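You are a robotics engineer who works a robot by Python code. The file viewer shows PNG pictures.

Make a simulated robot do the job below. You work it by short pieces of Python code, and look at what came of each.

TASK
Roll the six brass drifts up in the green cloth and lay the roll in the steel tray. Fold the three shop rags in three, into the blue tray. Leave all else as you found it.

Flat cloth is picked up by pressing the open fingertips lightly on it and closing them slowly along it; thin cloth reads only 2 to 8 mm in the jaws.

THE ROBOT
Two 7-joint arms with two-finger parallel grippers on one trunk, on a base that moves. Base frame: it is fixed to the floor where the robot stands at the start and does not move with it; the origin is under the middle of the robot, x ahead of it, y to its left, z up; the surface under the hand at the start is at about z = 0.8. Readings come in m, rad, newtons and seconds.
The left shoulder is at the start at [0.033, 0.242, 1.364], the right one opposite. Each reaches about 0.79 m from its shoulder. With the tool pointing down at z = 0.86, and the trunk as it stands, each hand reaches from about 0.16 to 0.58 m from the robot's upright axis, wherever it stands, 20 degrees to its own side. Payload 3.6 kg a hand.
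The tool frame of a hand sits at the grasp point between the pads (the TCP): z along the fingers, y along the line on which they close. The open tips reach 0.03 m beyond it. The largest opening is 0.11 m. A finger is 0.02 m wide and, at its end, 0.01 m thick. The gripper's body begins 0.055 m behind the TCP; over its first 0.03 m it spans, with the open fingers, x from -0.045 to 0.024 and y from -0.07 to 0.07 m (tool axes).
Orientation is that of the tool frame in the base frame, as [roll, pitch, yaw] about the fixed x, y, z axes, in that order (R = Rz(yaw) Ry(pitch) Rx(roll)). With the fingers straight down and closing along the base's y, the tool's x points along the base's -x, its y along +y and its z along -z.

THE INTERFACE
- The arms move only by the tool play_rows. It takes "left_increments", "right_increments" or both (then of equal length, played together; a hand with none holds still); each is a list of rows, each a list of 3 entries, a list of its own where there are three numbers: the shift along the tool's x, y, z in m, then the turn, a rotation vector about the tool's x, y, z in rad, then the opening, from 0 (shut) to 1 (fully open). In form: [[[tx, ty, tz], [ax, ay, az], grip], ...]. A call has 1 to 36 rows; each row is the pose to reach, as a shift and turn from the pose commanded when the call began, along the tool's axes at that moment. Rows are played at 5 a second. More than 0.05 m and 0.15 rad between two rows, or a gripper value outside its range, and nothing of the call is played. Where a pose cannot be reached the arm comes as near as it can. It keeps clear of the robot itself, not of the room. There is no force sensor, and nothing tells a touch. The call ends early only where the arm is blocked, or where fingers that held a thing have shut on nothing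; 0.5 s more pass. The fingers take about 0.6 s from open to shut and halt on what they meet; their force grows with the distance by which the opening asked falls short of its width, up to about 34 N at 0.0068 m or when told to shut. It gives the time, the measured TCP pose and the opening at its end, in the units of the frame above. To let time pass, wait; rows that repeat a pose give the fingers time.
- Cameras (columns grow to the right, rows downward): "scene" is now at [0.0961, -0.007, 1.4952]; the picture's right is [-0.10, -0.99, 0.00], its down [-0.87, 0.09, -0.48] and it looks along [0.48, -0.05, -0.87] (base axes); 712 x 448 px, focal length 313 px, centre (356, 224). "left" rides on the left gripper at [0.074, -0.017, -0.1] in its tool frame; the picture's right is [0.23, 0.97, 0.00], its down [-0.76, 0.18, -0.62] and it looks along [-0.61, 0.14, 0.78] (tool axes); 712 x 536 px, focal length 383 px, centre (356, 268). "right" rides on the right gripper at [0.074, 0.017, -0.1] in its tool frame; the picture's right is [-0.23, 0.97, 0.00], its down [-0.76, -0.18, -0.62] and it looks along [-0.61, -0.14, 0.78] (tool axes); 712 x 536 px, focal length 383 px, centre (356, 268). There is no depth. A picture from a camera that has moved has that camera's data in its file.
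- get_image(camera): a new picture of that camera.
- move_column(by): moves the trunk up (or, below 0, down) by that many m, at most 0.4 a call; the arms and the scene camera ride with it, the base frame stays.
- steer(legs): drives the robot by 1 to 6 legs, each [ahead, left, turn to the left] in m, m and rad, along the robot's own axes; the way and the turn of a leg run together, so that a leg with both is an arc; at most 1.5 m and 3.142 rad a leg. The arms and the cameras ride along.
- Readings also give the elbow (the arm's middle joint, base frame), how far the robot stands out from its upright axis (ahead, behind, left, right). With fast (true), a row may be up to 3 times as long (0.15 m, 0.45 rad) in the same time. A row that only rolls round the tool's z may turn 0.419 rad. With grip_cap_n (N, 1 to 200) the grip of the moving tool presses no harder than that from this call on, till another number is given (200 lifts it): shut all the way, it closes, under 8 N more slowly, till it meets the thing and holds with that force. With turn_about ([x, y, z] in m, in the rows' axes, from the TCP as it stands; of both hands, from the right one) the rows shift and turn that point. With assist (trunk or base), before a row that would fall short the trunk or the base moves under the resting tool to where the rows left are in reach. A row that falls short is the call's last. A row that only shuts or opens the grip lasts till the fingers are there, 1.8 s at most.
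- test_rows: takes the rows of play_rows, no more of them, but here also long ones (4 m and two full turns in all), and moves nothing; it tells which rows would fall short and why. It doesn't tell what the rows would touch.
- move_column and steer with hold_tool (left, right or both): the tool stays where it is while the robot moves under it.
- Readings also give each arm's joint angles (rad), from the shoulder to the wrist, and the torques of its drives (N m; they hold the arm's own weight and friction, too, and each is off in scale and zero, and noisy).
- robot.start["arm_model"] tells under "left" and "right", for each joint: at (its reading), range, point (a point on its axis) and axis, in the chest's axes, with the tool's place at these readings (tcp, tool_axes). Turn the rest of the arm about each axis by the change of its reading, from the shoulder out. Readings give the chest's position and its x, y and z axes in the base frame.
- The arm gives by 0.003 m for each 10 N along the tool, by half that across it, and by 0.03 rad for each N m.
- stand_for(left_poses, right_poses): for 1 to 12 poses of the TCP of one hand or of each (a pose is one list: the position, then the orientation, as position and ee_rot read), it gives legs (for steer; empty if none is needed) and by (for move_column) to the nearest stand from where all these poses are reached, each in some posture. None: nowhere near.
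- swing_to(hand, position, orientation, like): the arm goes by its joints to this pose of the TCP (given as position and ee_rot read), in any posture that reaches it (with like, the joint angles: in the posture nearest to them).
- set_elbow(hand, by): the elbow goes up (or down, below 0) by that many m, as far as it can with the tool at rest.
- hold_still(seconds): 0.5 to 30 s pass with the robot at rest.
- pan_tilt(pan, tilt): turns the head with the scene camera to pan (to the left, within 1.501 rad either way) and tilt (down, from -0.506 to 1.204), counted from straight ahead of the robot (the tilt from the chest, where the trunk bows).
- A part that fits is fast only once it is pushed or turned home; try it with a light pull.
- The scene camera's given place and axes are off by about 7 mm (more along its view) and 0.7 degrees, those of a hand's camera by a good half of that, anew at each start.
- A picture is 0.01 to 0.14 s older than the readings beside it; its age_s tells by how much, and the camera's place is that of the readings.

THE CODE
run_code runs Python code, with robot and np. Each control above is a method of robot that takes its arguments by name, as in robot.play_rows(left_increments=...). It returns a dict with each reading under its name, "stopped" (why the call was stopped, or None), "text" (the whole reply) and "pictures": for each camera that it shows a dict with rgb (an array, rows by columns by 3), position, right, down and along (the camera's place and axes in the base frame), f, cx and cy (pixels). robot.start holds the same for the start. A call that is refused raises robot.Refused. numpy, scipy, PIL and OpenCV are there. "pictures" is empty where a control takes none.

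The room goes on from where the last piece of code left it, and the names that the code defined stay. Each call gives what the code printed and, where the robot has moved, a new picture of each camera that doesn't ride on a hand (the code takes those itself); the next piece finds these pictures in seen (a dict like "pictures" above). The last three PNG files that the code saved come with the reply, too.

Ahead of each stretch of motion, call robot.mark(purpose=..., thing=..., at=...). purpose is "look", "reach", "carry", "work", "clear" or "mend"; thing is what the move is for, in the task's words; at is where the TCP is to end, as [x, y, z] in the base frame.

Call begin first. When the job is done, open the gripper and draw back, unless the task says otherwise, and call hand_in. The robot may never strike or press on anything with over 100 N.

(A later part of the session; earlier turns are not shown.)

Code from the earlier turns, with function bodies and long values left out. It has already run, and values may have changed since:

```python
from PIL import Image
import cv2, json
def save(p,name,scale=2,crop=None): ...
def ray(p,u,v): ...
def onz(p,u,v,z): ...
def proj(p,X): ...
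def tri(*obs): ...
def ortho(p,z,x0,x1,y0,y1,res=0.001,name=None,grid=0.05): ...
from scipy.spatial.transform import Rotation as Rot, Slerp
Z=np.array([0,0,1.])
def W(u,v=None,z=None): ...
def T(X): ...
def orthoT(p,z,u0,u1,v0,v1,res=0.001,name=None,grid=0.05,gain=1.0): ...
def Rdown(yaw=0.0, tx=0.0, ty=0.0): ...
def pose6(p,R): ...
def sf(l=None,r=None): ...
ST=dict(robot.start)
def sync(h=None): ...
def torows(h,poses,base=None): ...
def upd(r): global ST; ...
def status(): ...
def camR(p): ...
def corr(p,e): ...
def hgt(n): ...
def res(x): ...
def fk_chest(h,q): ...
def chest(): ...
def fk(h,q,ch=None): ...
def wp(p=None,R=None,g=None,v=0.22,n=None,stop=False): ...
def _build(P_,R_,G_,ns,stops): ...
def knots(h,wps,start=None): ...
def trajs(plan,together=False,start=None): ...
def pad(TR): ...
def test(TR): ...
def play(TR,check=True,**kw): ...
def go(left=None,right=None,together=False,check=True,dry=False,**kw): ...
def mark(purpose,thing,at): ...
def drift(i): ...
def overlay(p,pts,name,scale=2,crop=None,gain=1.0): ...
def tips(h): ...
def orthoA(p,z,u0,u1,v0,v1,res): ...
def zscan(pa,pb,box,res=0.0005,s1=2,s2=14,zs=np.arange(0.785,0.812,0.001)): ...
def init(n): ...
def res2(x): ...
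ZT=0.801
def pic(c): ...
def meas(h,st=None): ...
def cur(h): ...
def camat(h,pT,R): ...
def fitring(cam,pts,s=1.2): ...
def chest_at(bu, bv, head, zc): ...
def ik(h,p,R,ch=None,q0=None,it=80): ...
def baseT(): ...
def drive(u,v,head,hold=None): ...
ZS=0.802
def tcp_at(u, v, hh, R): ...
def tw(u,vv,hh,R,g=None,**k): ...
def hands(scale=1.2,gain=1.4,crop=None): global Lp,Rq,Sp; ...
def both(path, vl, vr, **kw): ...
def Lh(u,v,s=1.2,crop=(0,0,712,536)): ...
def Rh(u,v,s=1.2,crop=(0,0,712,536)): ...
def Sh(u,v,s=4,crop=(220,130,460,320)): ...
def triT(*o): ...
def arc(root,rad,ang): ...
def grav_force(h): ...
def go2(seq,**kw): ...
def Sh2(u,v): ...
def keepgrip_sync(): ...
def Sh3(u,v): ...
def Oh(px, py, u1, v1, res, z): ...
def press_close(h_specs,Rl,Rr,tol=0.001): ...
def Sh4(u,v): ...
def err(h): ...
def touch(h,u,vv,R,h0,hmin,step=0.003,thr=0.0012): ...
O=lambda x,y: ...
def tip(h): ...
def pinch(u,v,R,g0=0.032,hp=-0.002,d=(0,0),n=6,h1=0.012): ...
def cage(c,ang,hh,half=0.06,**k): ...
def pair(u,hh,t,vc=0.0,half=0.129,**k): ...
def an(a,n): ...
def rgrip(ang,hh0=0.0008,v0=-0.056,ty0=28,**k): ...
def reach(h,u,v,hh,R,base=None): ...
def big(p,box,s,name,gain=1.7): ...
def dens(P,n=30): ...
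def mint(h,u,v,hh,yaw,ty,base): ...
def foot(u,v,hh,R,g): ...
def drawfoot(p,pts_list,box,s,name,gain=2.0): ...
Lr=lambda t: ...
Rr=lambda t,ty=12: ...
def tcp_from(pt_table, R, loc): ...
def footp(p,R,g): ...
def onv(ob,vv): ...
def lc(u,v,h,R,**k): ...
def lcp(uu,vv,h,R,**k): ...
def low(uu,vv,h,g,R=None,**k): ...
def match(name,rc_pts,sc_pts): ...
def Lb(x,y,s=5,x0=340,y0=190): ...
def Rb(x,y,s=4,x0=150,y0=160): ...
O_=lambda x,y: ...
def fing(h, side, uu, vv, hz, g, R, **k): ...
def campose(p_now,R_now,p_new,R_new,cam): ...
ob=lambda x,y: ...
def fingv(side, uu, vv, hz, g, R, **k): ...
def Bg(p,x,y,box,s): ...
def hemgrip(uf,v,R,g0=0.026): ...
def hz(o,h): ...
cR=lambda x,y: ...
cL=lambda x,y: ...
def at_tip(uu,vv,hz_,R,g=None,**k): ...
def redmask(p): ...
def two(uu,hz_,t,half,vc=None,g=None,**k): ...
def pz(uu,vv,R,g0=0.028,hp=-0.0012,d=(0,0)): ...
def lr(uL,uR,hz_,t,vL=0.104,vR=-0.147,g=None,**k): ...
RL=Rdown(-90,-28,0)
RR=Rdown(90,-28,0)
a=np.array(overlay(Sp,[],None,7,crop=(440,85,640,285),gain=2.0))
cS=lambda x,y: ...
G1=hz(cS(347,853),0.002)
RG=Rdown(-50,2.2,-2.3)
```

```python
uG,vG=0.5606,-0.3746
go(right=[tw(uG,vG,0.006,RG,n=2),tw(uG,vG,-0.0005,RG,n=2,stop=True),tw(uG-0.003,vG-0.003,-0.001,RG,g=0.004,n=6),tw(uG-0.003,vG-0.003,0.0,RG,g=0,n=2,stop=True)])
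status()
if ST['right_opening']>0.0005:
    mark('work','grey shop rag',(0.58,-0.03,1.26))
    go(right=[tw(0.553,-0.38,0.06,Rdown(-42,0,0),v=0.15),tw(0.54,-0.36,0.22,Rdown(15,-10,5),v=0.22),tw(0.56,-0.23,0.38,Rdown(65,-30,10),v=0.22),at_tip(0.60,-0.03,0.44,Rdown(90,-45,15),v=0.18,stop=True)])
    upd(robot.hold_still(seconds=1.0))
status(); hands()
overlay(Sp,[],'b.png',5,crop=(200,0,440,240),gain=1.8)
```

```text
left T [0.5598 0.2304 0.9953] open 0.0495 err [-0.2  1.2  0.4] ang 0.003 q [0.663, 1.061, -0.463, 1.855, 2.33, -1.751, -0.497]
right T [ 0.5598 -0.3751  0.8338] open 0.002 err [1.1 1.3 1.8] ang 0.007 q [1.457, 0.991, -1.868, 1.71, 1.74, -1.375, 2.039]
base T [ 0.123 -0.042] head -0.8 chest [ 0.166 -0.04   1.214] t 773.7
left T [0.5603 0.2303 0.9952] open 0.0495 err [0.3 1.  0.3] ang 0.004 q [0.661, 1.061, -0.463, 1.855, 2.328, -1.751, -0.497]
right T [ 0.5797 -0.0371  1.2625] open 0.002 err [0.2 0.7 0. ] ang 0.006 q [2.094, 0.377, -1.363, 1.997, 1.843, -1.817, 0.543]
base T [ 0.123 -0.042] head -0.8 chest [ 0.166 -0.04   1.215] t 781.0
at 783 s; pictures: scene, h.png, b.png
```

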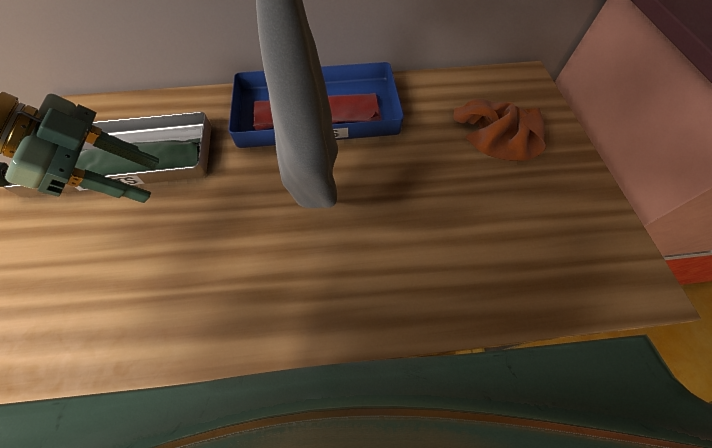

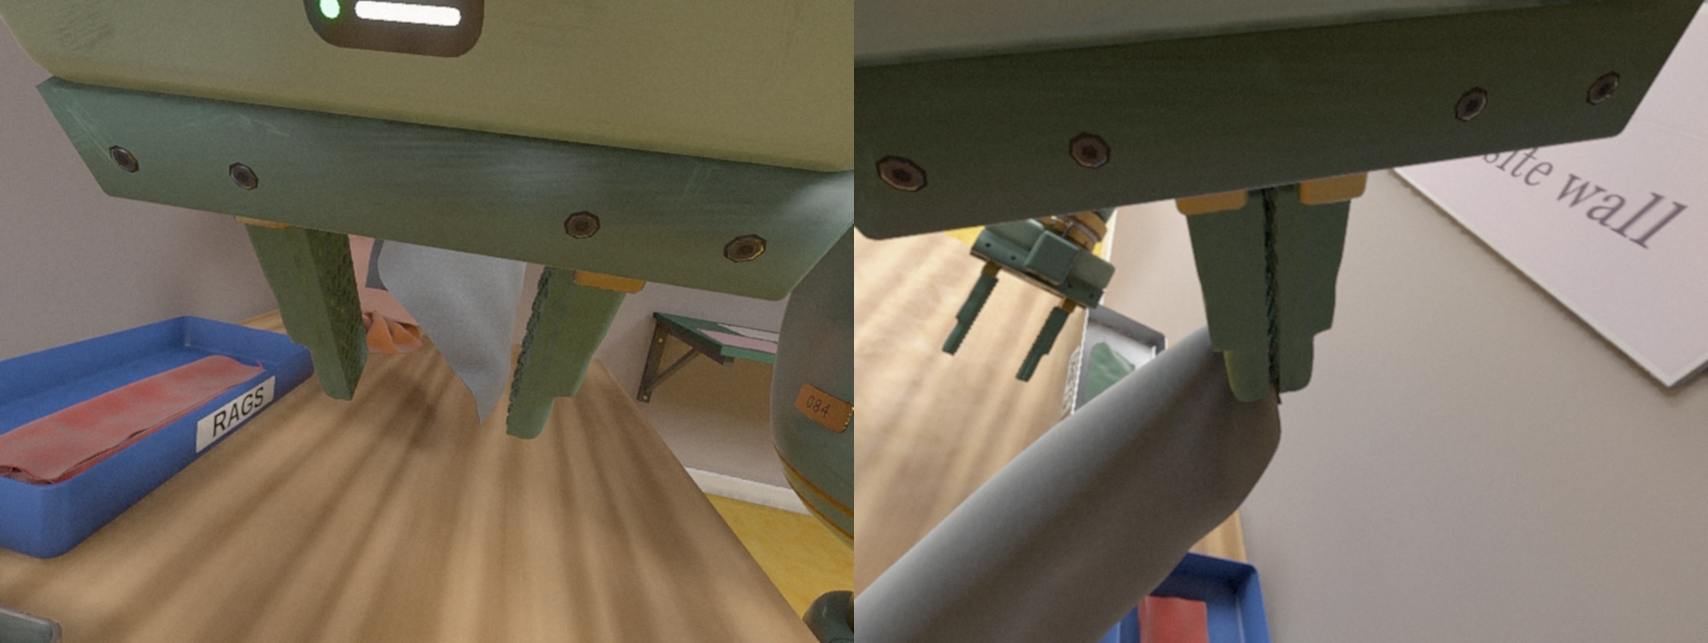

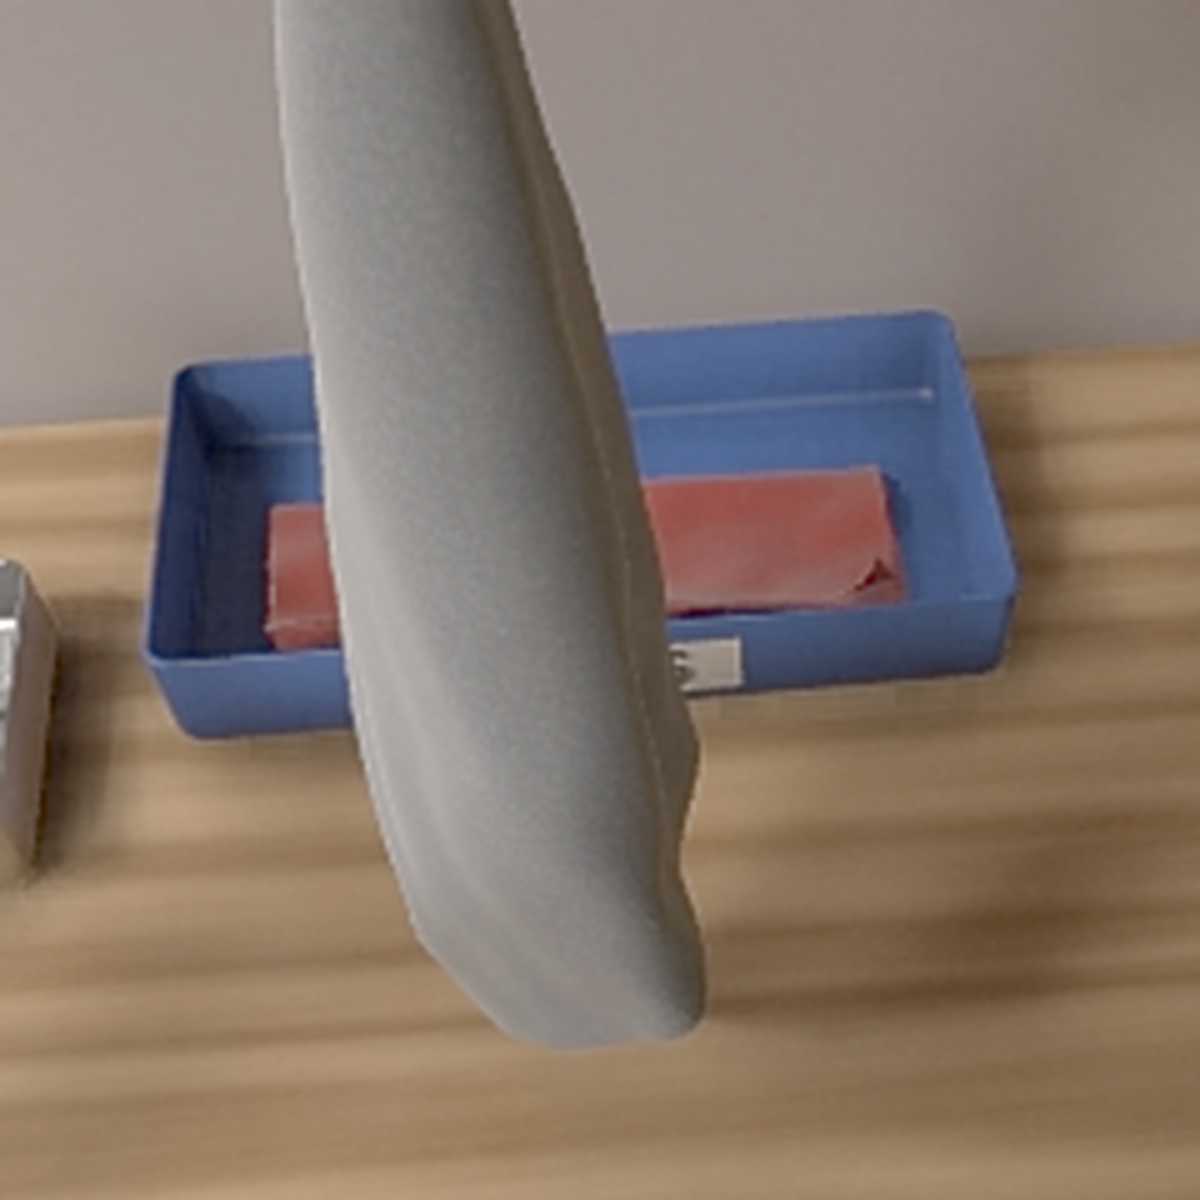

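```python
hands()
bL=(270,170,470,380); big(Lp,bL,6,'c.png',gain=1.5)
print(T(Lp['position']).round(3))
for o in (Lh(365,288),Lh(378,262),Lh(480,422)):
    print([onv(o,vv) for vv in (0.02,-0.03,-0.07)])
```

```text
[0.545 0.355 1.025]
[array([0.6452, 0.02  , 0.1696]), array([ 0.6601, -0.03  ,  0.1614]), array([ 0.672 , -0.07  ,  0.1549])]
[array([0.6376, 0.02  , 0.1907]), array([ 0.6514, -0.03  ,  0.1857]), array([ 0.6624, -0.07  ,  0.1816])]
[array([0.542, 0.02 , 0.082]), array([ 0.5415, -0.03  ,  0.0608]), array([ 0.5411, -0.07  ,  0.0438])]
at 786 s; pictures: h.png, c.png
```

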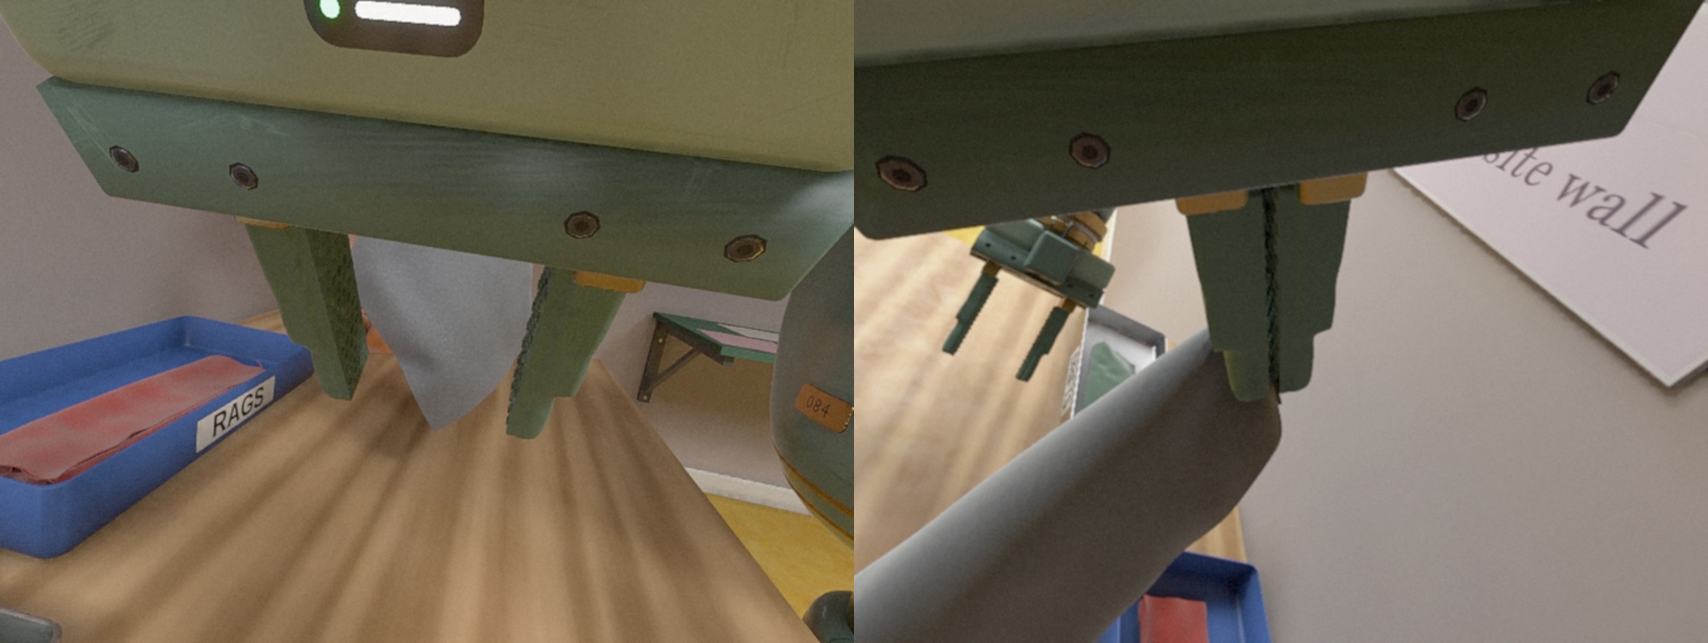

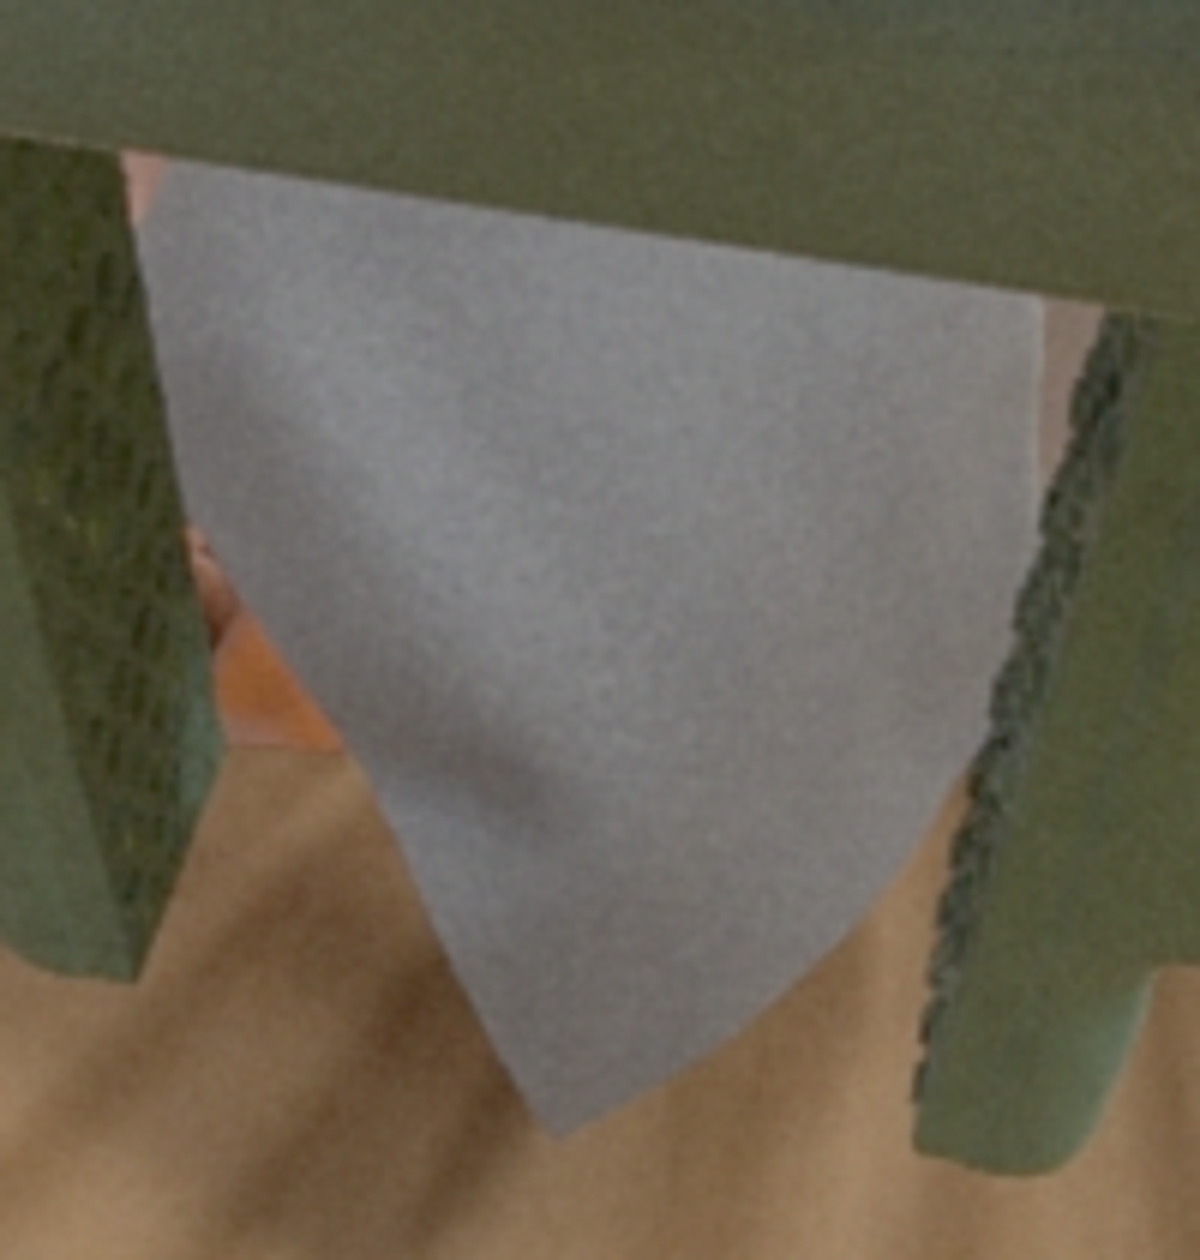

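```python
ims=[];ims2=[]
for k in range(6):
    upd(robot.hold_still(seconds=0.5))
    l=pic('left'); s=pic('scene')
    a=l['rgb'][::-1,::-1][180:380,270:470]; ims.append(cv2.resize((255*(a/255.)**(1/1.5)).astype(np.uint8),None,fx=1.4,fy=1.4))
    a=s['rgb'][20:220,220:420]; ims2.append(cv2.resize((255*(a/255.)**(1/1.7)).astype(np.uint8),None,fx=1.4,fy=1.4))
Image.fromarray(np.vstack([np.hstack(ims),np.hstack(ims2)])).save('c.png')
```

```text
at 793 s; pictures: scene, c.png
```

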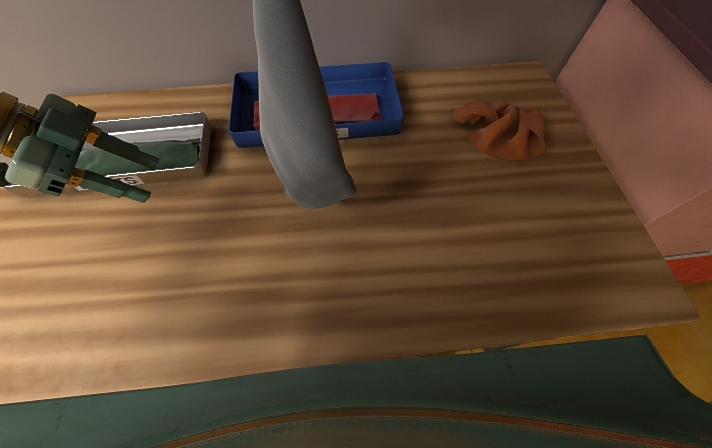

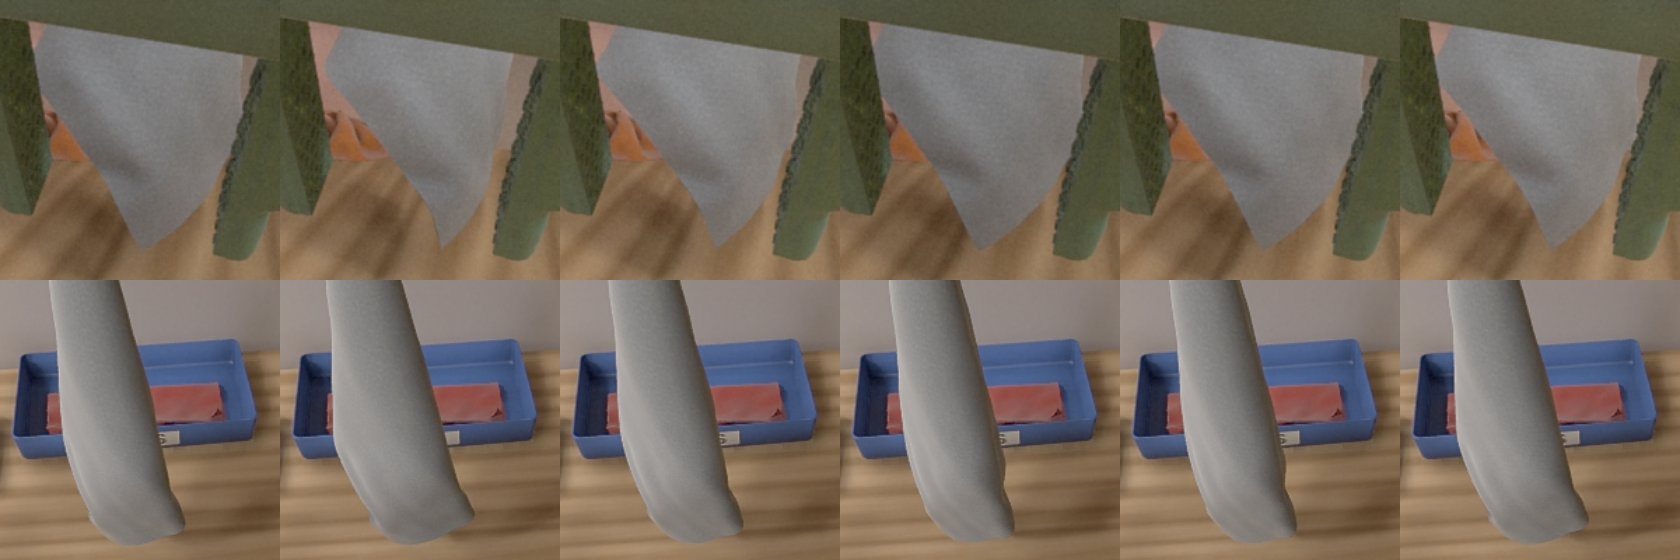

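```python
status()
hands()
overlay(Sp,[],'s.png',2,crop=(0,0,712,448),gain=1.3)
```

```text
left T [0.5603 0.2304 0.9952] open 0.0495 err [0.3 1.1 0.3] ang 0.004 q [0.661, 1.061, -0.463, 1.855, 2.328, -1.751, -0.497]
right T [ 0.5798 -0.0372  1.2625] open 0.002 err [0.2 0.6 0. ] ang 0.006 q [2.094, 0.377, -1.363, 1.997, 1.843, -1.817, 0.543]
base T [ 0.123 -0.042] head -0.8 chest [ 0.166 -0.04   1.215] t 791.7
at 793 s; pictures: h.png, s.png
```

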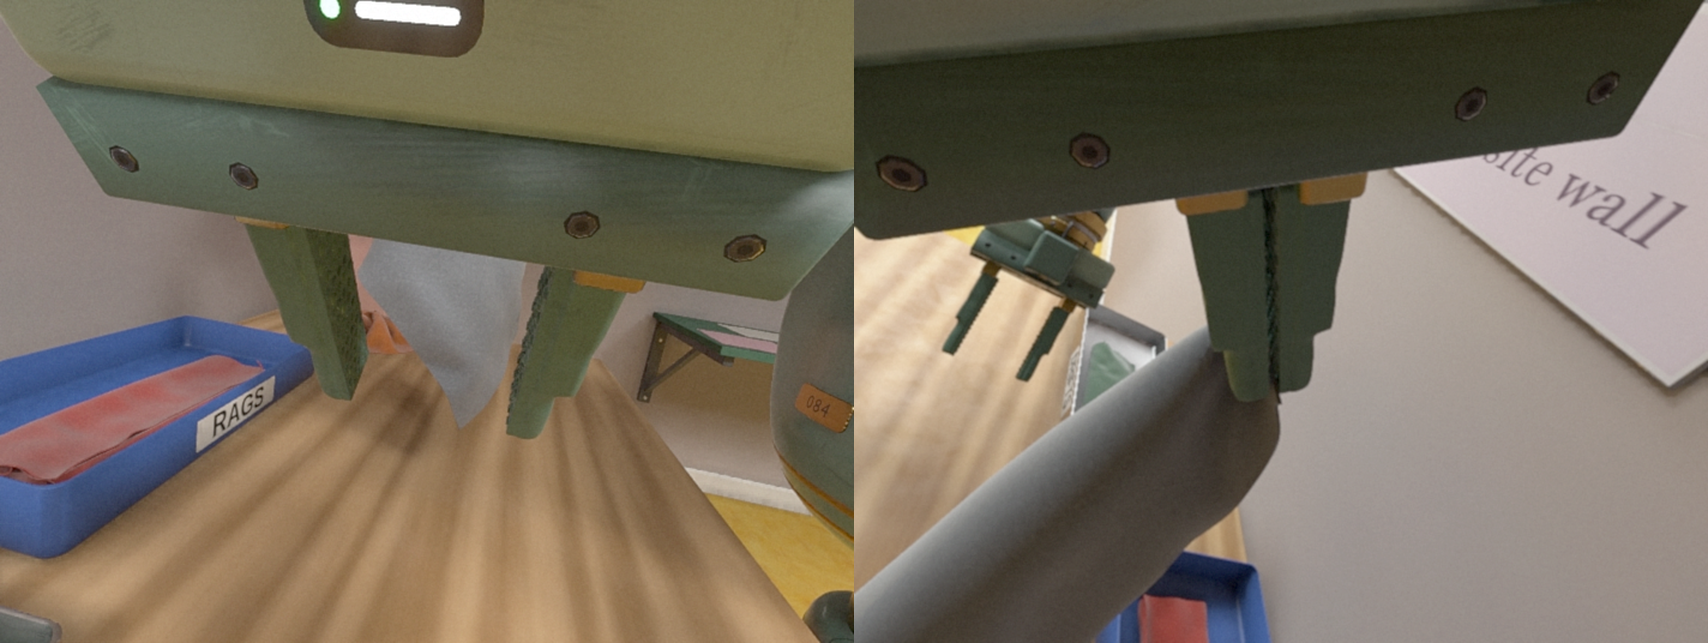

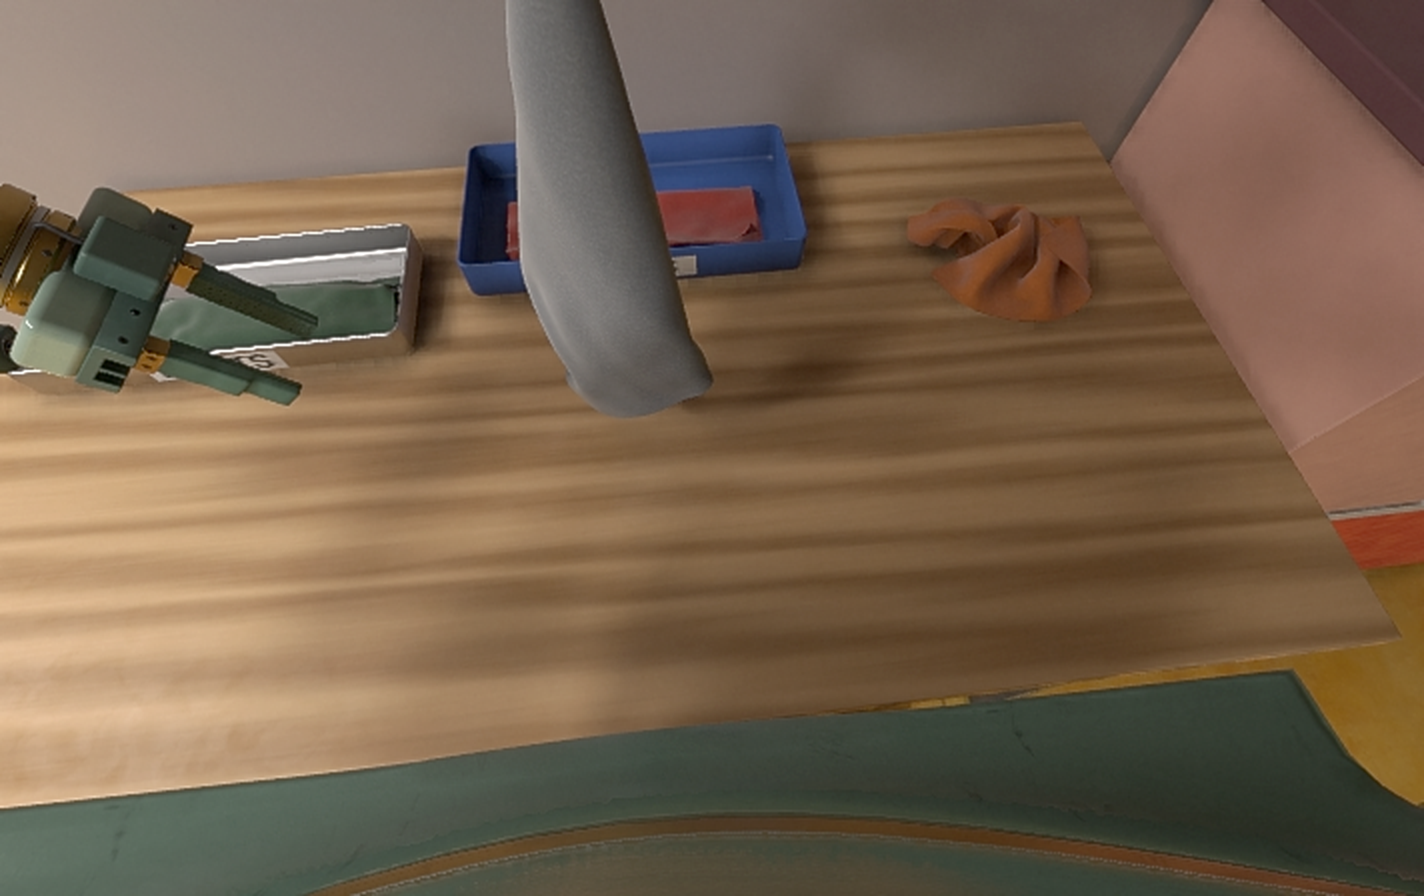

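```python
Rc=Rdown(90,-45,15)
def Rzz(a): return Rot.from_rotvec(Z*np.radians(a)).as_matrix()
for a in (50,65,80,90):
    Rn=Rzz(a)@Rc
    print(a, T(Rn[:,2]).round(2), T(Rn[:,1]).round(2))
    try:
        go(right=[at_tip(0.57,-0.07,0.40,Rn,stop=True)],dry=True)
    except Exception as e: print('err',e)
big(Lp,(250,150,480,400),4,'a.png',1.5)
```

```text
50 [ 0.24  0.69 -0.68] [-0.45 -0.54 -0.71]
(True, 'every row is in reach', 7)
65 [ 0.05  0.73 -0.68] [-0.3  -0.64 -0.71]
(True, 'every row is in reach', 8)
80 [-0.14  0.72 -0.68] [-0.12 -0.7  -0.71]
(True, 'every row is in reach', 10)
90 [-0.26  0.68 -0.68] [-0.   -0.71 -0.71]
(True, 'every row is in reach', 11)
at 793 s; pictures: scene, a.png
```

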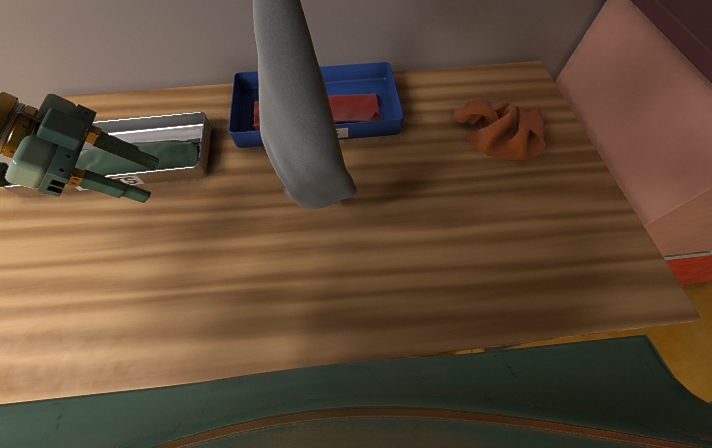

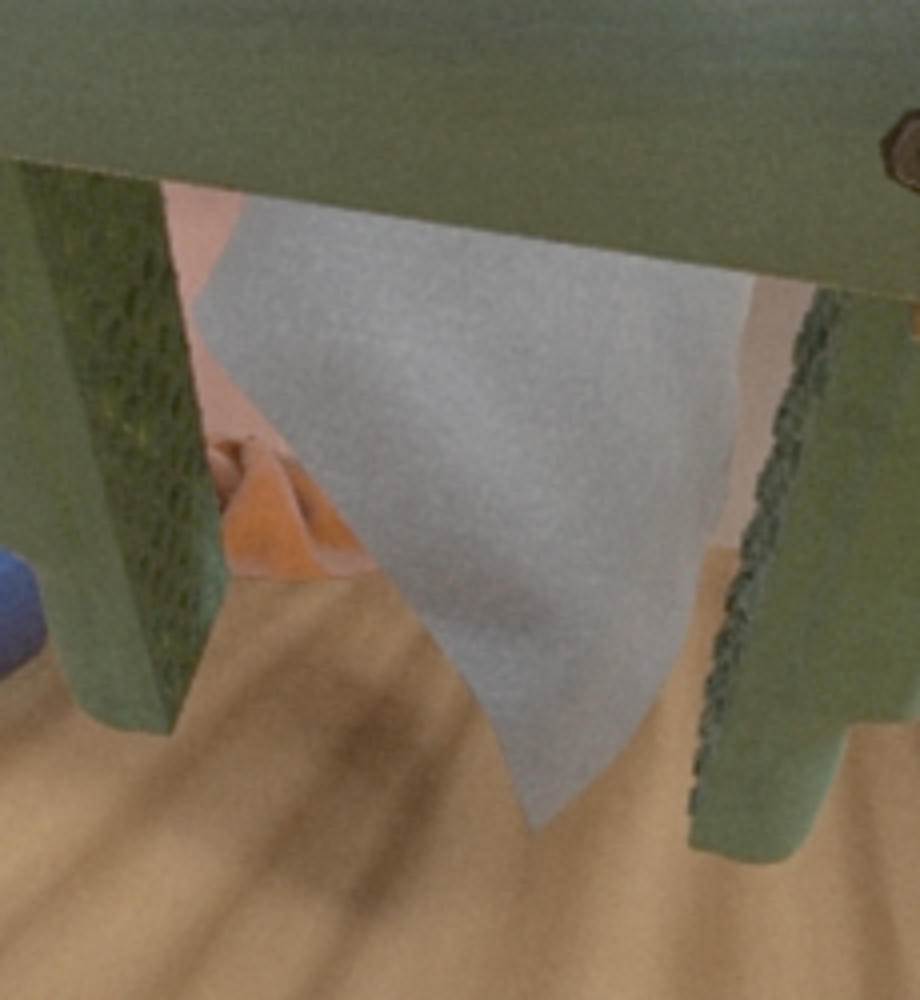

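```python
Rn=Rzz(85)@Rc
mark('reach','grey rag, second corner',(0.53,0.14,ZS+0.12))
go(left=[at_tip(0.54,0.17,0.14,Rdown(-90,0,-60),0.05,n=12),at_tip(0.53,0.13,0.125,Rdown(-90,0,-68),0.05,n=6,stop=True)],
   right=[at_tip(0.575,-0.065,0.42,Rzz(75)@Rc,n=12),at_tip(0.57,-0.07,0.372,Rn,n=6,stop=True)],together=True)
status(); hands()
overlay(Sp,[],'s.png',3,crop=(160,0,460,300),gain=1.3)
```

```text
left T [0.5305 0.1586 0.938 ] open 0.0495 err [ 0.5  0.8 -0.2] ang 0.002 q [0.286, 0.834, -0.302, 1.803, 2.41, -1.484, -0.904]
right T [ 0.5763 -0.0906  1.1945] open 0.002 err [0.4 0.5 0. ] ang 0.005 q [1.485, 0.527, -0.902, 1.662, 2.569, -1.841, -1.403]
base T [ 0.123 -0.042] head -0.8 chest [ 0.166 -0.04   1.215] t 796.6
at 797 s; pictures: scene, h.png, s.png
```

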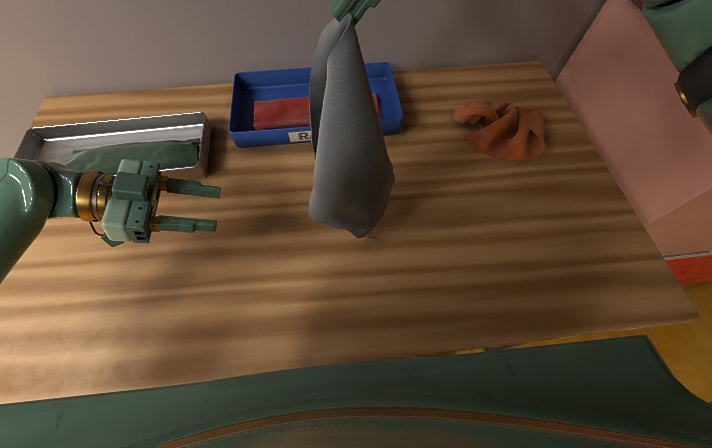

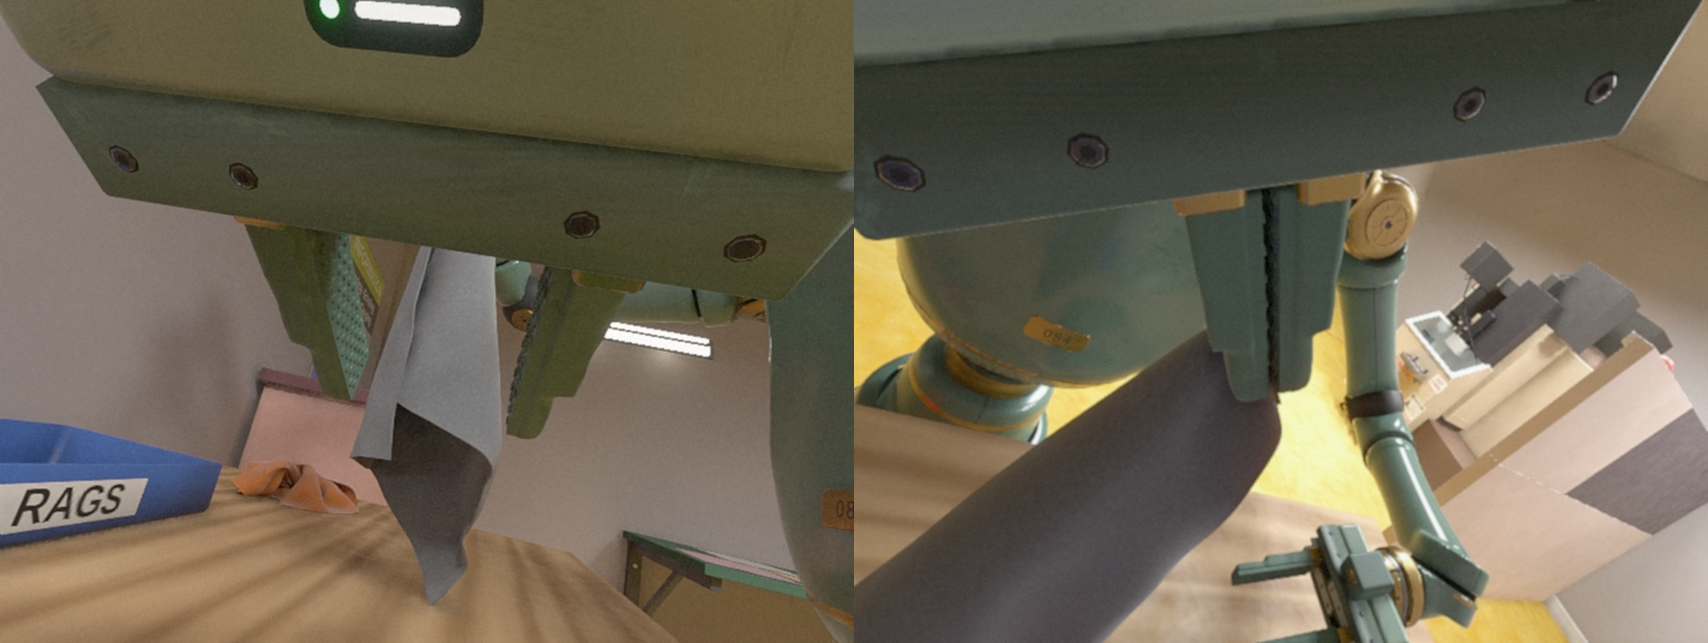

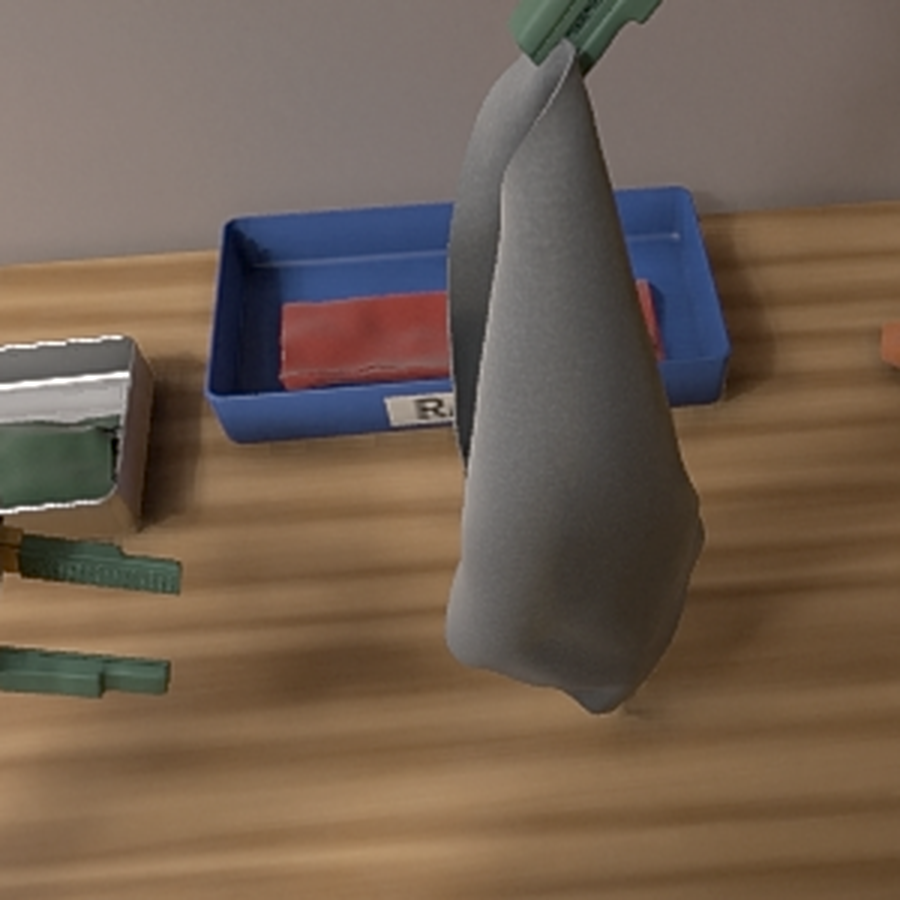

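```python
L1=Lp;S1=Sp
import time; time.sleep(1.0)
hands()
box=(260,190,450,520)
big(L1,box,3,'a.png',1.5); big(Lp,box,3,'b.png',1.5)
a=np.hstack([np.array(Image.open('a.png')),np.array(Image.open('b.png'))]); Image.fromarray(a).save('a.png')
overlay(Sp,[],'s.png',4,crop=(270,0,430,260),gain=1.6)
status()
```

```text
left T [0.5305 0.1586 0.938 ] open 0.0495 err [ 0.5  0.8 -0.2] ang 0.002 q [0.286, 0.834, -0.302, 1.803, 2.41, -1.484, -0.904]
right T [ 0.5763 -0.0906  1.1945] open 0.002 err [0.4 0.5 0. ] ang 0.005 q [1.485, 0.527, -0.902, 1.662, 2.569, -1.841, -1.403]
base T [ 0.123 -0.042] head -0.8 chest [ 0.166 -0.04   1.215] t 796.6
at 797 s; pictures: b.png, a.png, s.png
```

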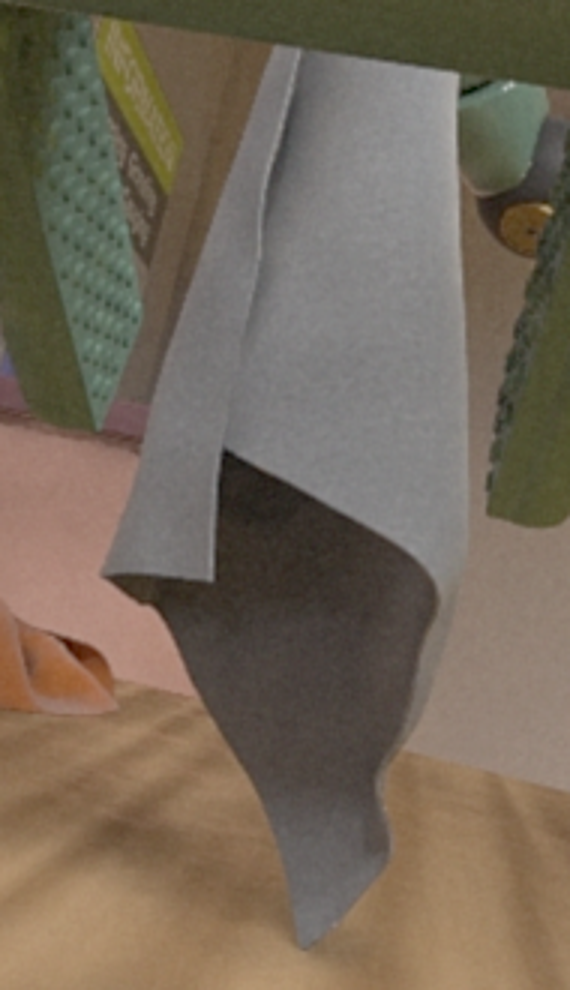

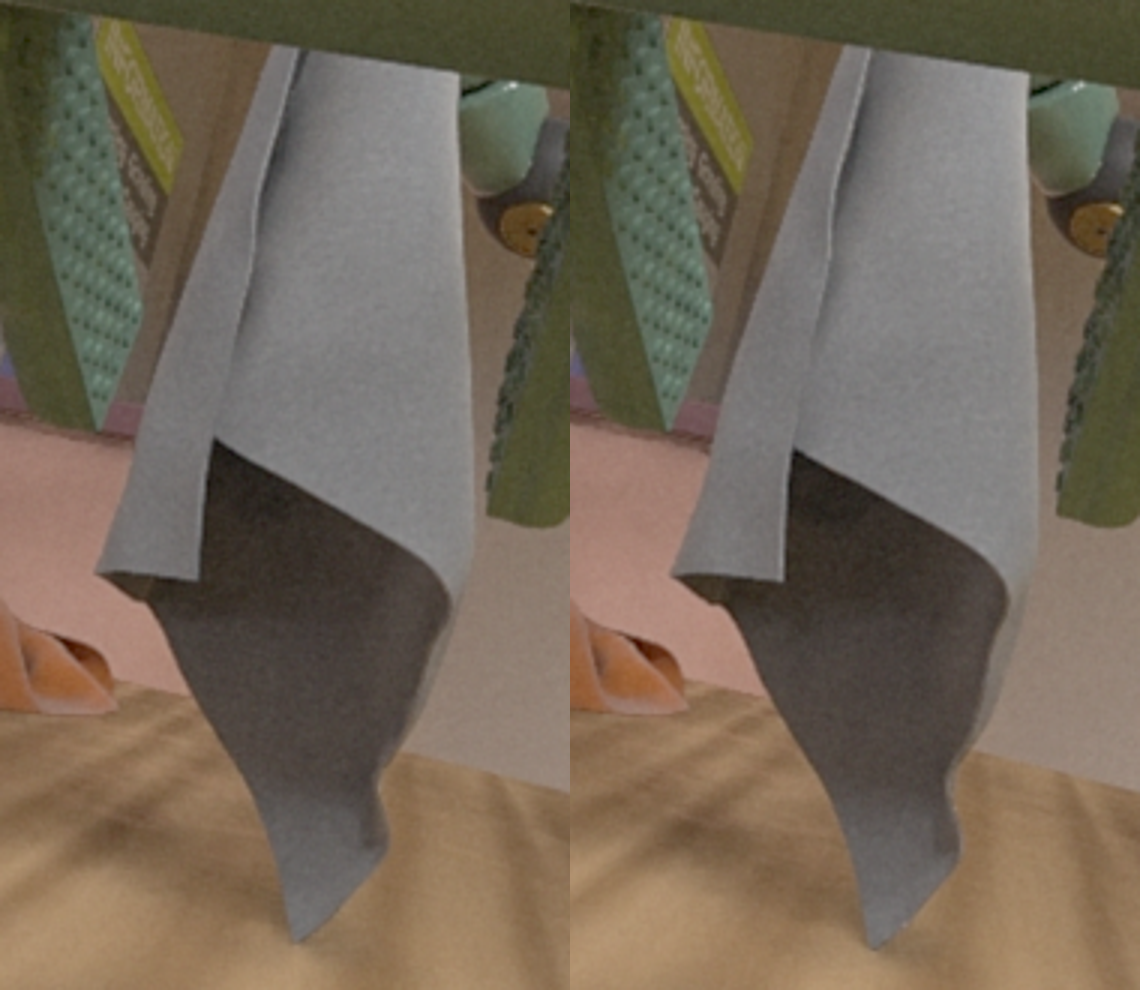

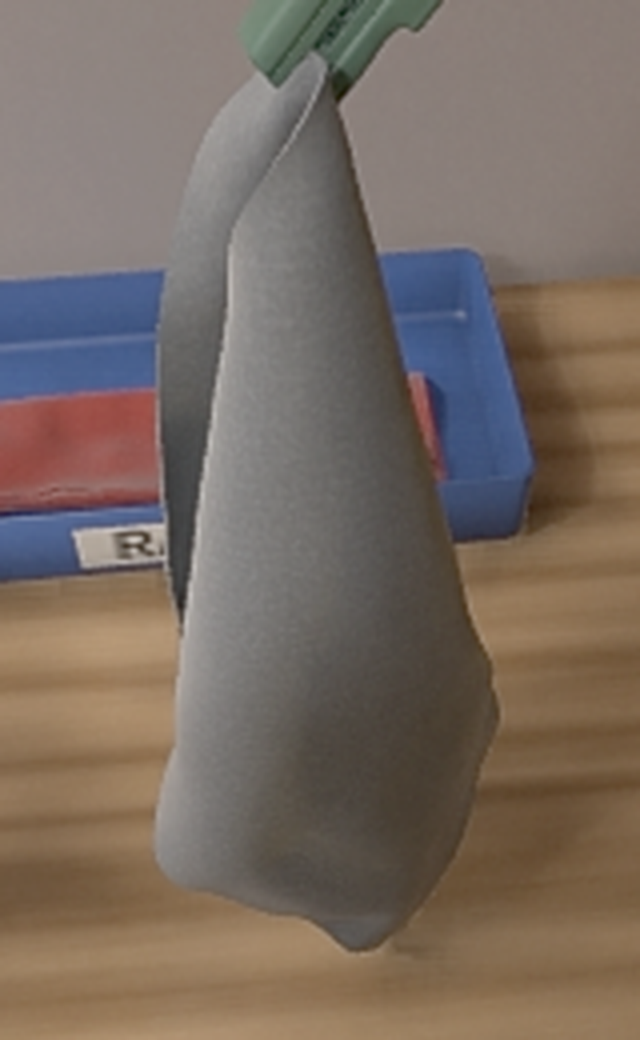

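```python
print(robot.start['arm_model']['right']['range'])
for (u_,v_,h_,tx) in [(0.68,-0.15,0.32,-40),(0.55,-0.16,0.17,-20),(0.415,-0.16,0.035,0),(0.485,-0.16,0.082,12),(0.57,-0.16,0.011,30)]:
    for ty in (0,35):
        print(u_,tx,ty,reach('right',u_,v_,h_,Rdown(-90,tx,ty)))
```

```text
[[-1.15192, 2.96706], [-0.40143, 2.56563], [-2.56563, 2.56563], [0.03491, 2.51327], [-2.86234, 2.86234], [-2.86234, 2.86234], [-3.00197, 3.00197]]
0.68 -40 0 (array([ 1.21396734,  0.23909786, -0.70886676,  1.94579237,  1.74389869,
       -2.81303162, -2.6013529 ]), np.float64(1.689721732848693e-05), array([[ 0.11096725, -0.26327906,  1.21075585],
       [ 0.08931701, -0.32774042,  1.21075584],
       [ 0.15865145, -0.37437707,  1.16868913],
       [ 0.3397966 , -0.4703163 ,  1.08775978],
       [ 0.39890302, -0.42421253,  1.14869092],
       [ 0.46688974, -0.307602  ,  1.29057239],
       [ 0.50060238, -0.31834674,  1.24841248]]))
0.68 -40 35 (array([ 0.93015147, -0.22577569,  0.13136503,  1.95183855,  1.81916887,
       -2.83234   , -2.97197   ]), np.float64(0.10489945955618038), array([[ 0.11096725, -0.26327906,  1.21075585],
       [ 0.08931883, -0.32774104,  1.21075583],
       [ 0.15834225, -0.32880727,  1.14761725],
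       [ 0.33776678, -0.34134378,  1.02027074],
       [ 0.39319682, -0.37464729,  1.09203506],
       [ 0.45420496, -0.43687442,  1.26740994],
       [ 0.49063684, -0.41060996,  1.23559256]]))
0.55 -20 0 (array([ 1.05816968,  0.49880086, -1.01117479,  2.23143502,  1.94634827,
       -2.64682417, -2.30484706]), np.float64(7.827865333428576e-05), array([[ 0.11096725, -0.26327906,  1.21075585],
       [ 0.08931801, -0.32774076,  1.21075591],
       [ 0.13769551, -0.39117726,  1.16189613],
       [ 0.27512616, -0.52467717,  1.05300145],
       [ 0.33438449, -0.45653632,  1.08730896],
       [ 0.40308514, -0.29759971,  1.1787963 ],
       [ 0.42101122, -0.3032873 ,  1.12706858]]))
0.55 -20 35 (array([ 0.42947548,  0.03805337, -0.03037785,  2.25869981,  2.03692692,
       -2.83234   , -2.97197   ]), np.float64(0.008998828127478596), array([[ 0.11096725, -0.26327906,  1.21075585],
       [ 0.08932178, -0.32774203,  1.21075453],
       [ 0.11481898, -0.34003352,  1.12158805],
       [ 0.20080098, -0.376676  ,  0.92200878],
       [ 0.27295541, -0.39659403,  0.98307219],
       [ 0.37748522, -0.42191443,  1.14672718],
       [ 0.40180344, -0.39598802,  1.10470462]]))
0.415 0 0 (array([ 0.66809705,  0.55136738, -1.12013098,  2.28406927,  1.74945107,
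       -2.48125476, -2.37588505]), np.float64(7.431232617417666e-06), array([[ 0.11096725, -0.26327906,  1.21075585],
       [ 0.08932045, -0.32774158,  1.21075535],
       [ 0.11282277, -0.38731043,  1.14255679],
       [ 0.19161427, -0.51090371,  0.97798443],
       [ 0.25552996, -0.43948054,  0.99003624],
       [ 0.34620732, -0.27935774,  1.05703522],
       [ 0.34622006, -0.27928225,  1.00199484]]))
0.415 0 35 (array([ 0.03246848,  0.55495755, -0.34581888,  2.31007842,  1.60398612,
       -1.89328834, -2.97197   ]), np.float64(0.11904499108115069), array([[ 0.11096725, -0.26327906,  1.21075585],
       [ 0.08932346, -0.32774259,  1.21075254],
       [ 0.06676889, -0.37239779,  1.13170157],
       [ 0.04197138, -0.47713038,  0.9393903 ],
       [ 0.13629247, -0.45937765,  0.95034945],
       [ 0.3077223 , -0.39911136,  1.02335868],
       [ 0.31741529, -0.36908032,  0.97826286]]))
0.485 12 0 (array([ 0.93198278,  0.47402273, -1.03259043,  1.95687092,  2.24502075,
       -2.59755533, -2.39490822]), np.float64(1.3432092654066009e-05), array([[ 0.11096725, -0.26327906,  1.21075585],
       [ 0.08931882, -0.32774103,  1.21075584],
       [ 0.13276381, -0.38735826,  1.15322177],
       [ 0.25872169, -0.51134908,  1.02158458],
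       [ 0.33676588, -0.45624211,  1.03586938],
       [ 0.45640913, -0.31474119,  1.09922191],
       [ 0.44552713, -0.31116828,  1.04538637]]))
0.485 12 35 (array([ 0.40876175,  0.43102534, -0.34000909,  2.02853398,  2.09147499,
       -2.34160562, -2.97197   ]), np.float64(0.00026496364664516065), array([[ 0.11096725, -0.26327906,  1.21075585],
       [ 0.08932188, -0.32774206,  1.21075445],
       [ 0.09950458, -0.3723695 ,  1.12916674],
       [ 0.15196188, -0.47689526,  0.94237793],
       [ 0.24505902, -0.47120475,  0.9675229 ],
       [ 0.40990643, -0.43232715,  1.0658307 ],
       [ 0.41068905, -0.3993622 ,  1.02176088]]))
0.57 30 0 (array([ 0.95672579,  0.11983287, -0.81626719,  1.03251096,  2.17666706,
       -2.78783846, -2.82185971]), np.float64(1.4877019874141334e-05), array([[ 0.11096725, -0.26327906,  1.21075585],
       [ 0.08931866, -0.32774098,  1.21075586],
       [ 0.15088106, -0.36019096,  1.14823451],
       [ 0.31570028, -0.42082676,  1.01509779],
       [ 0.40993574, -0.41261769,  0.9955014 ],
       [ 0.59849583, -0.36036166,  1.00356134],
       [ 0.5723343 , -0.35188563,  0.95588345]]))
0.57 30 35 (array([ 0.67356937,  0.08269352, -0.14742499,  1.18396552,  2.13678654,
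       -2.79622747, -2.97197   ]), np.float64(0.00025296685975652127), array([[ 0.11096725, -0.26327906,  1.21075585],
       [ 0.08932042, -0.32774157,  1.21075536],
       [ 0.13300532, -0.35053941,  1.13123343],
       [ 0.25968722, -0.40755645,  0.96015388],
       [ 0.3518377 , -0.43240203,  0.94523018],
       [ 0.54093998, -0.47439782,  0.97399197],
       [ 0.52919109, -0.43740941,  0.93496287]]))
at 797 s; pictures: none, as the robot has not moved
```

```python
box=(260,190,450,520)
oB=Bg(Lp,213,580,box,3); oBf=Bg(Lp,105,573,box,3); oA=Bg(Lp,225,450,box,3); oBu=Bg(Lp,437,590,box,3); oT=Bg(Lp,305,948,box,3)
L2=Lp
print('cam',T(Lp['position']).round(3))
for n_,o in (('B',oB),('Bfar',oBf),('apex',oA),('bulge',oBu),('tip',oT)):
    print(n_,[onv(o,vv).round(3).tolist() for vv in (0.0,-0.03,-0.06,-0.09)])
print('bulge',triT(oBu,(Sp,270+165/4,865/4)))
print('tip',triT(oT,(Sp,270+365/4,948/4)))
print('tip on table',hz(oT,0))
```

```text
cam [0.515 0.283 0.906]
B [[0.557, 0.0, 0.099], [0.562, -0.03, 0.098], [0.566, -0.06, 0.097], [0.571, -0.09, 0.097]]
Bfar [[0.583, 0.0, 0.095], [0.591, -0.03, 0.094], [0.598, -0.06, 0.092], [0.605, -0.09, 0.091]]
apex [[0.562, 0.0, 0.129], [0.566, -0.03, 0.132], [0.571, -0.06, 0.134], [0.576, -0.09, 0.137]]
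bulge [[0.505, 0.0, 0.108], [0.504, -0.03, 0.108], [0.503, -0.06, 0.108], [0.502, -0.09, 0.108]]
tip [[0.52, 0.0, 0.028], [0.521, -0.03, 0.02], [0.521, -0.06, 0.012], [0.522, -0.09, 0.004]]
bulge (array([ 0.5071, -0.009 ,  0.109 ]), [2.8, 1.6])
tip (array([ 0.5192, -0.0923,  0.0021]), [2.5, 1.5])
tip on table [ 0.5219 -0.1051]
at 797 s; pictures: none, as the robot has not moved
```

```python
def onu(ob,uu):
    p,x,y=ob; d=p['along']+p['right']*(x-p['cx'])/p['f']+p['down']*(y-p['cy'])/p['f']
    o_=T(p['position']); d_=T(d); t=(uu-o_[0])/d_[0]; X=o_+t*d_; X[2]-=ZT; return X.round(4)
for xy in ((160,330),(168,570),(183,630)): print(onu((Sp,270+xy[0]/4,xy[1]/4),0.565))
RB=Rzz(38)@Rdown(-90,0,-75); dB=T(RB[:,2]); print(dB)
Bp=np.array([0.56,-0.03,0.106])
so=Bp-0.055*dB
print(so)
TRl=go(left=[at_tip(*so,RB,0.04,v=0.15,stop=True)],dry=True)
```

```text
[ 0.565  -0.0347  0.31  ]
[ 0.565  -0.0255  0.2157]
[ 0.565  -0.0272  0.1841]
[ 0.59468332 -0.76115994 -0.25881905]
[0.52729242 0.0118638  0.12023505]
(True, 'every row is in reach', 5)
at 797 s; pictures: scene
```

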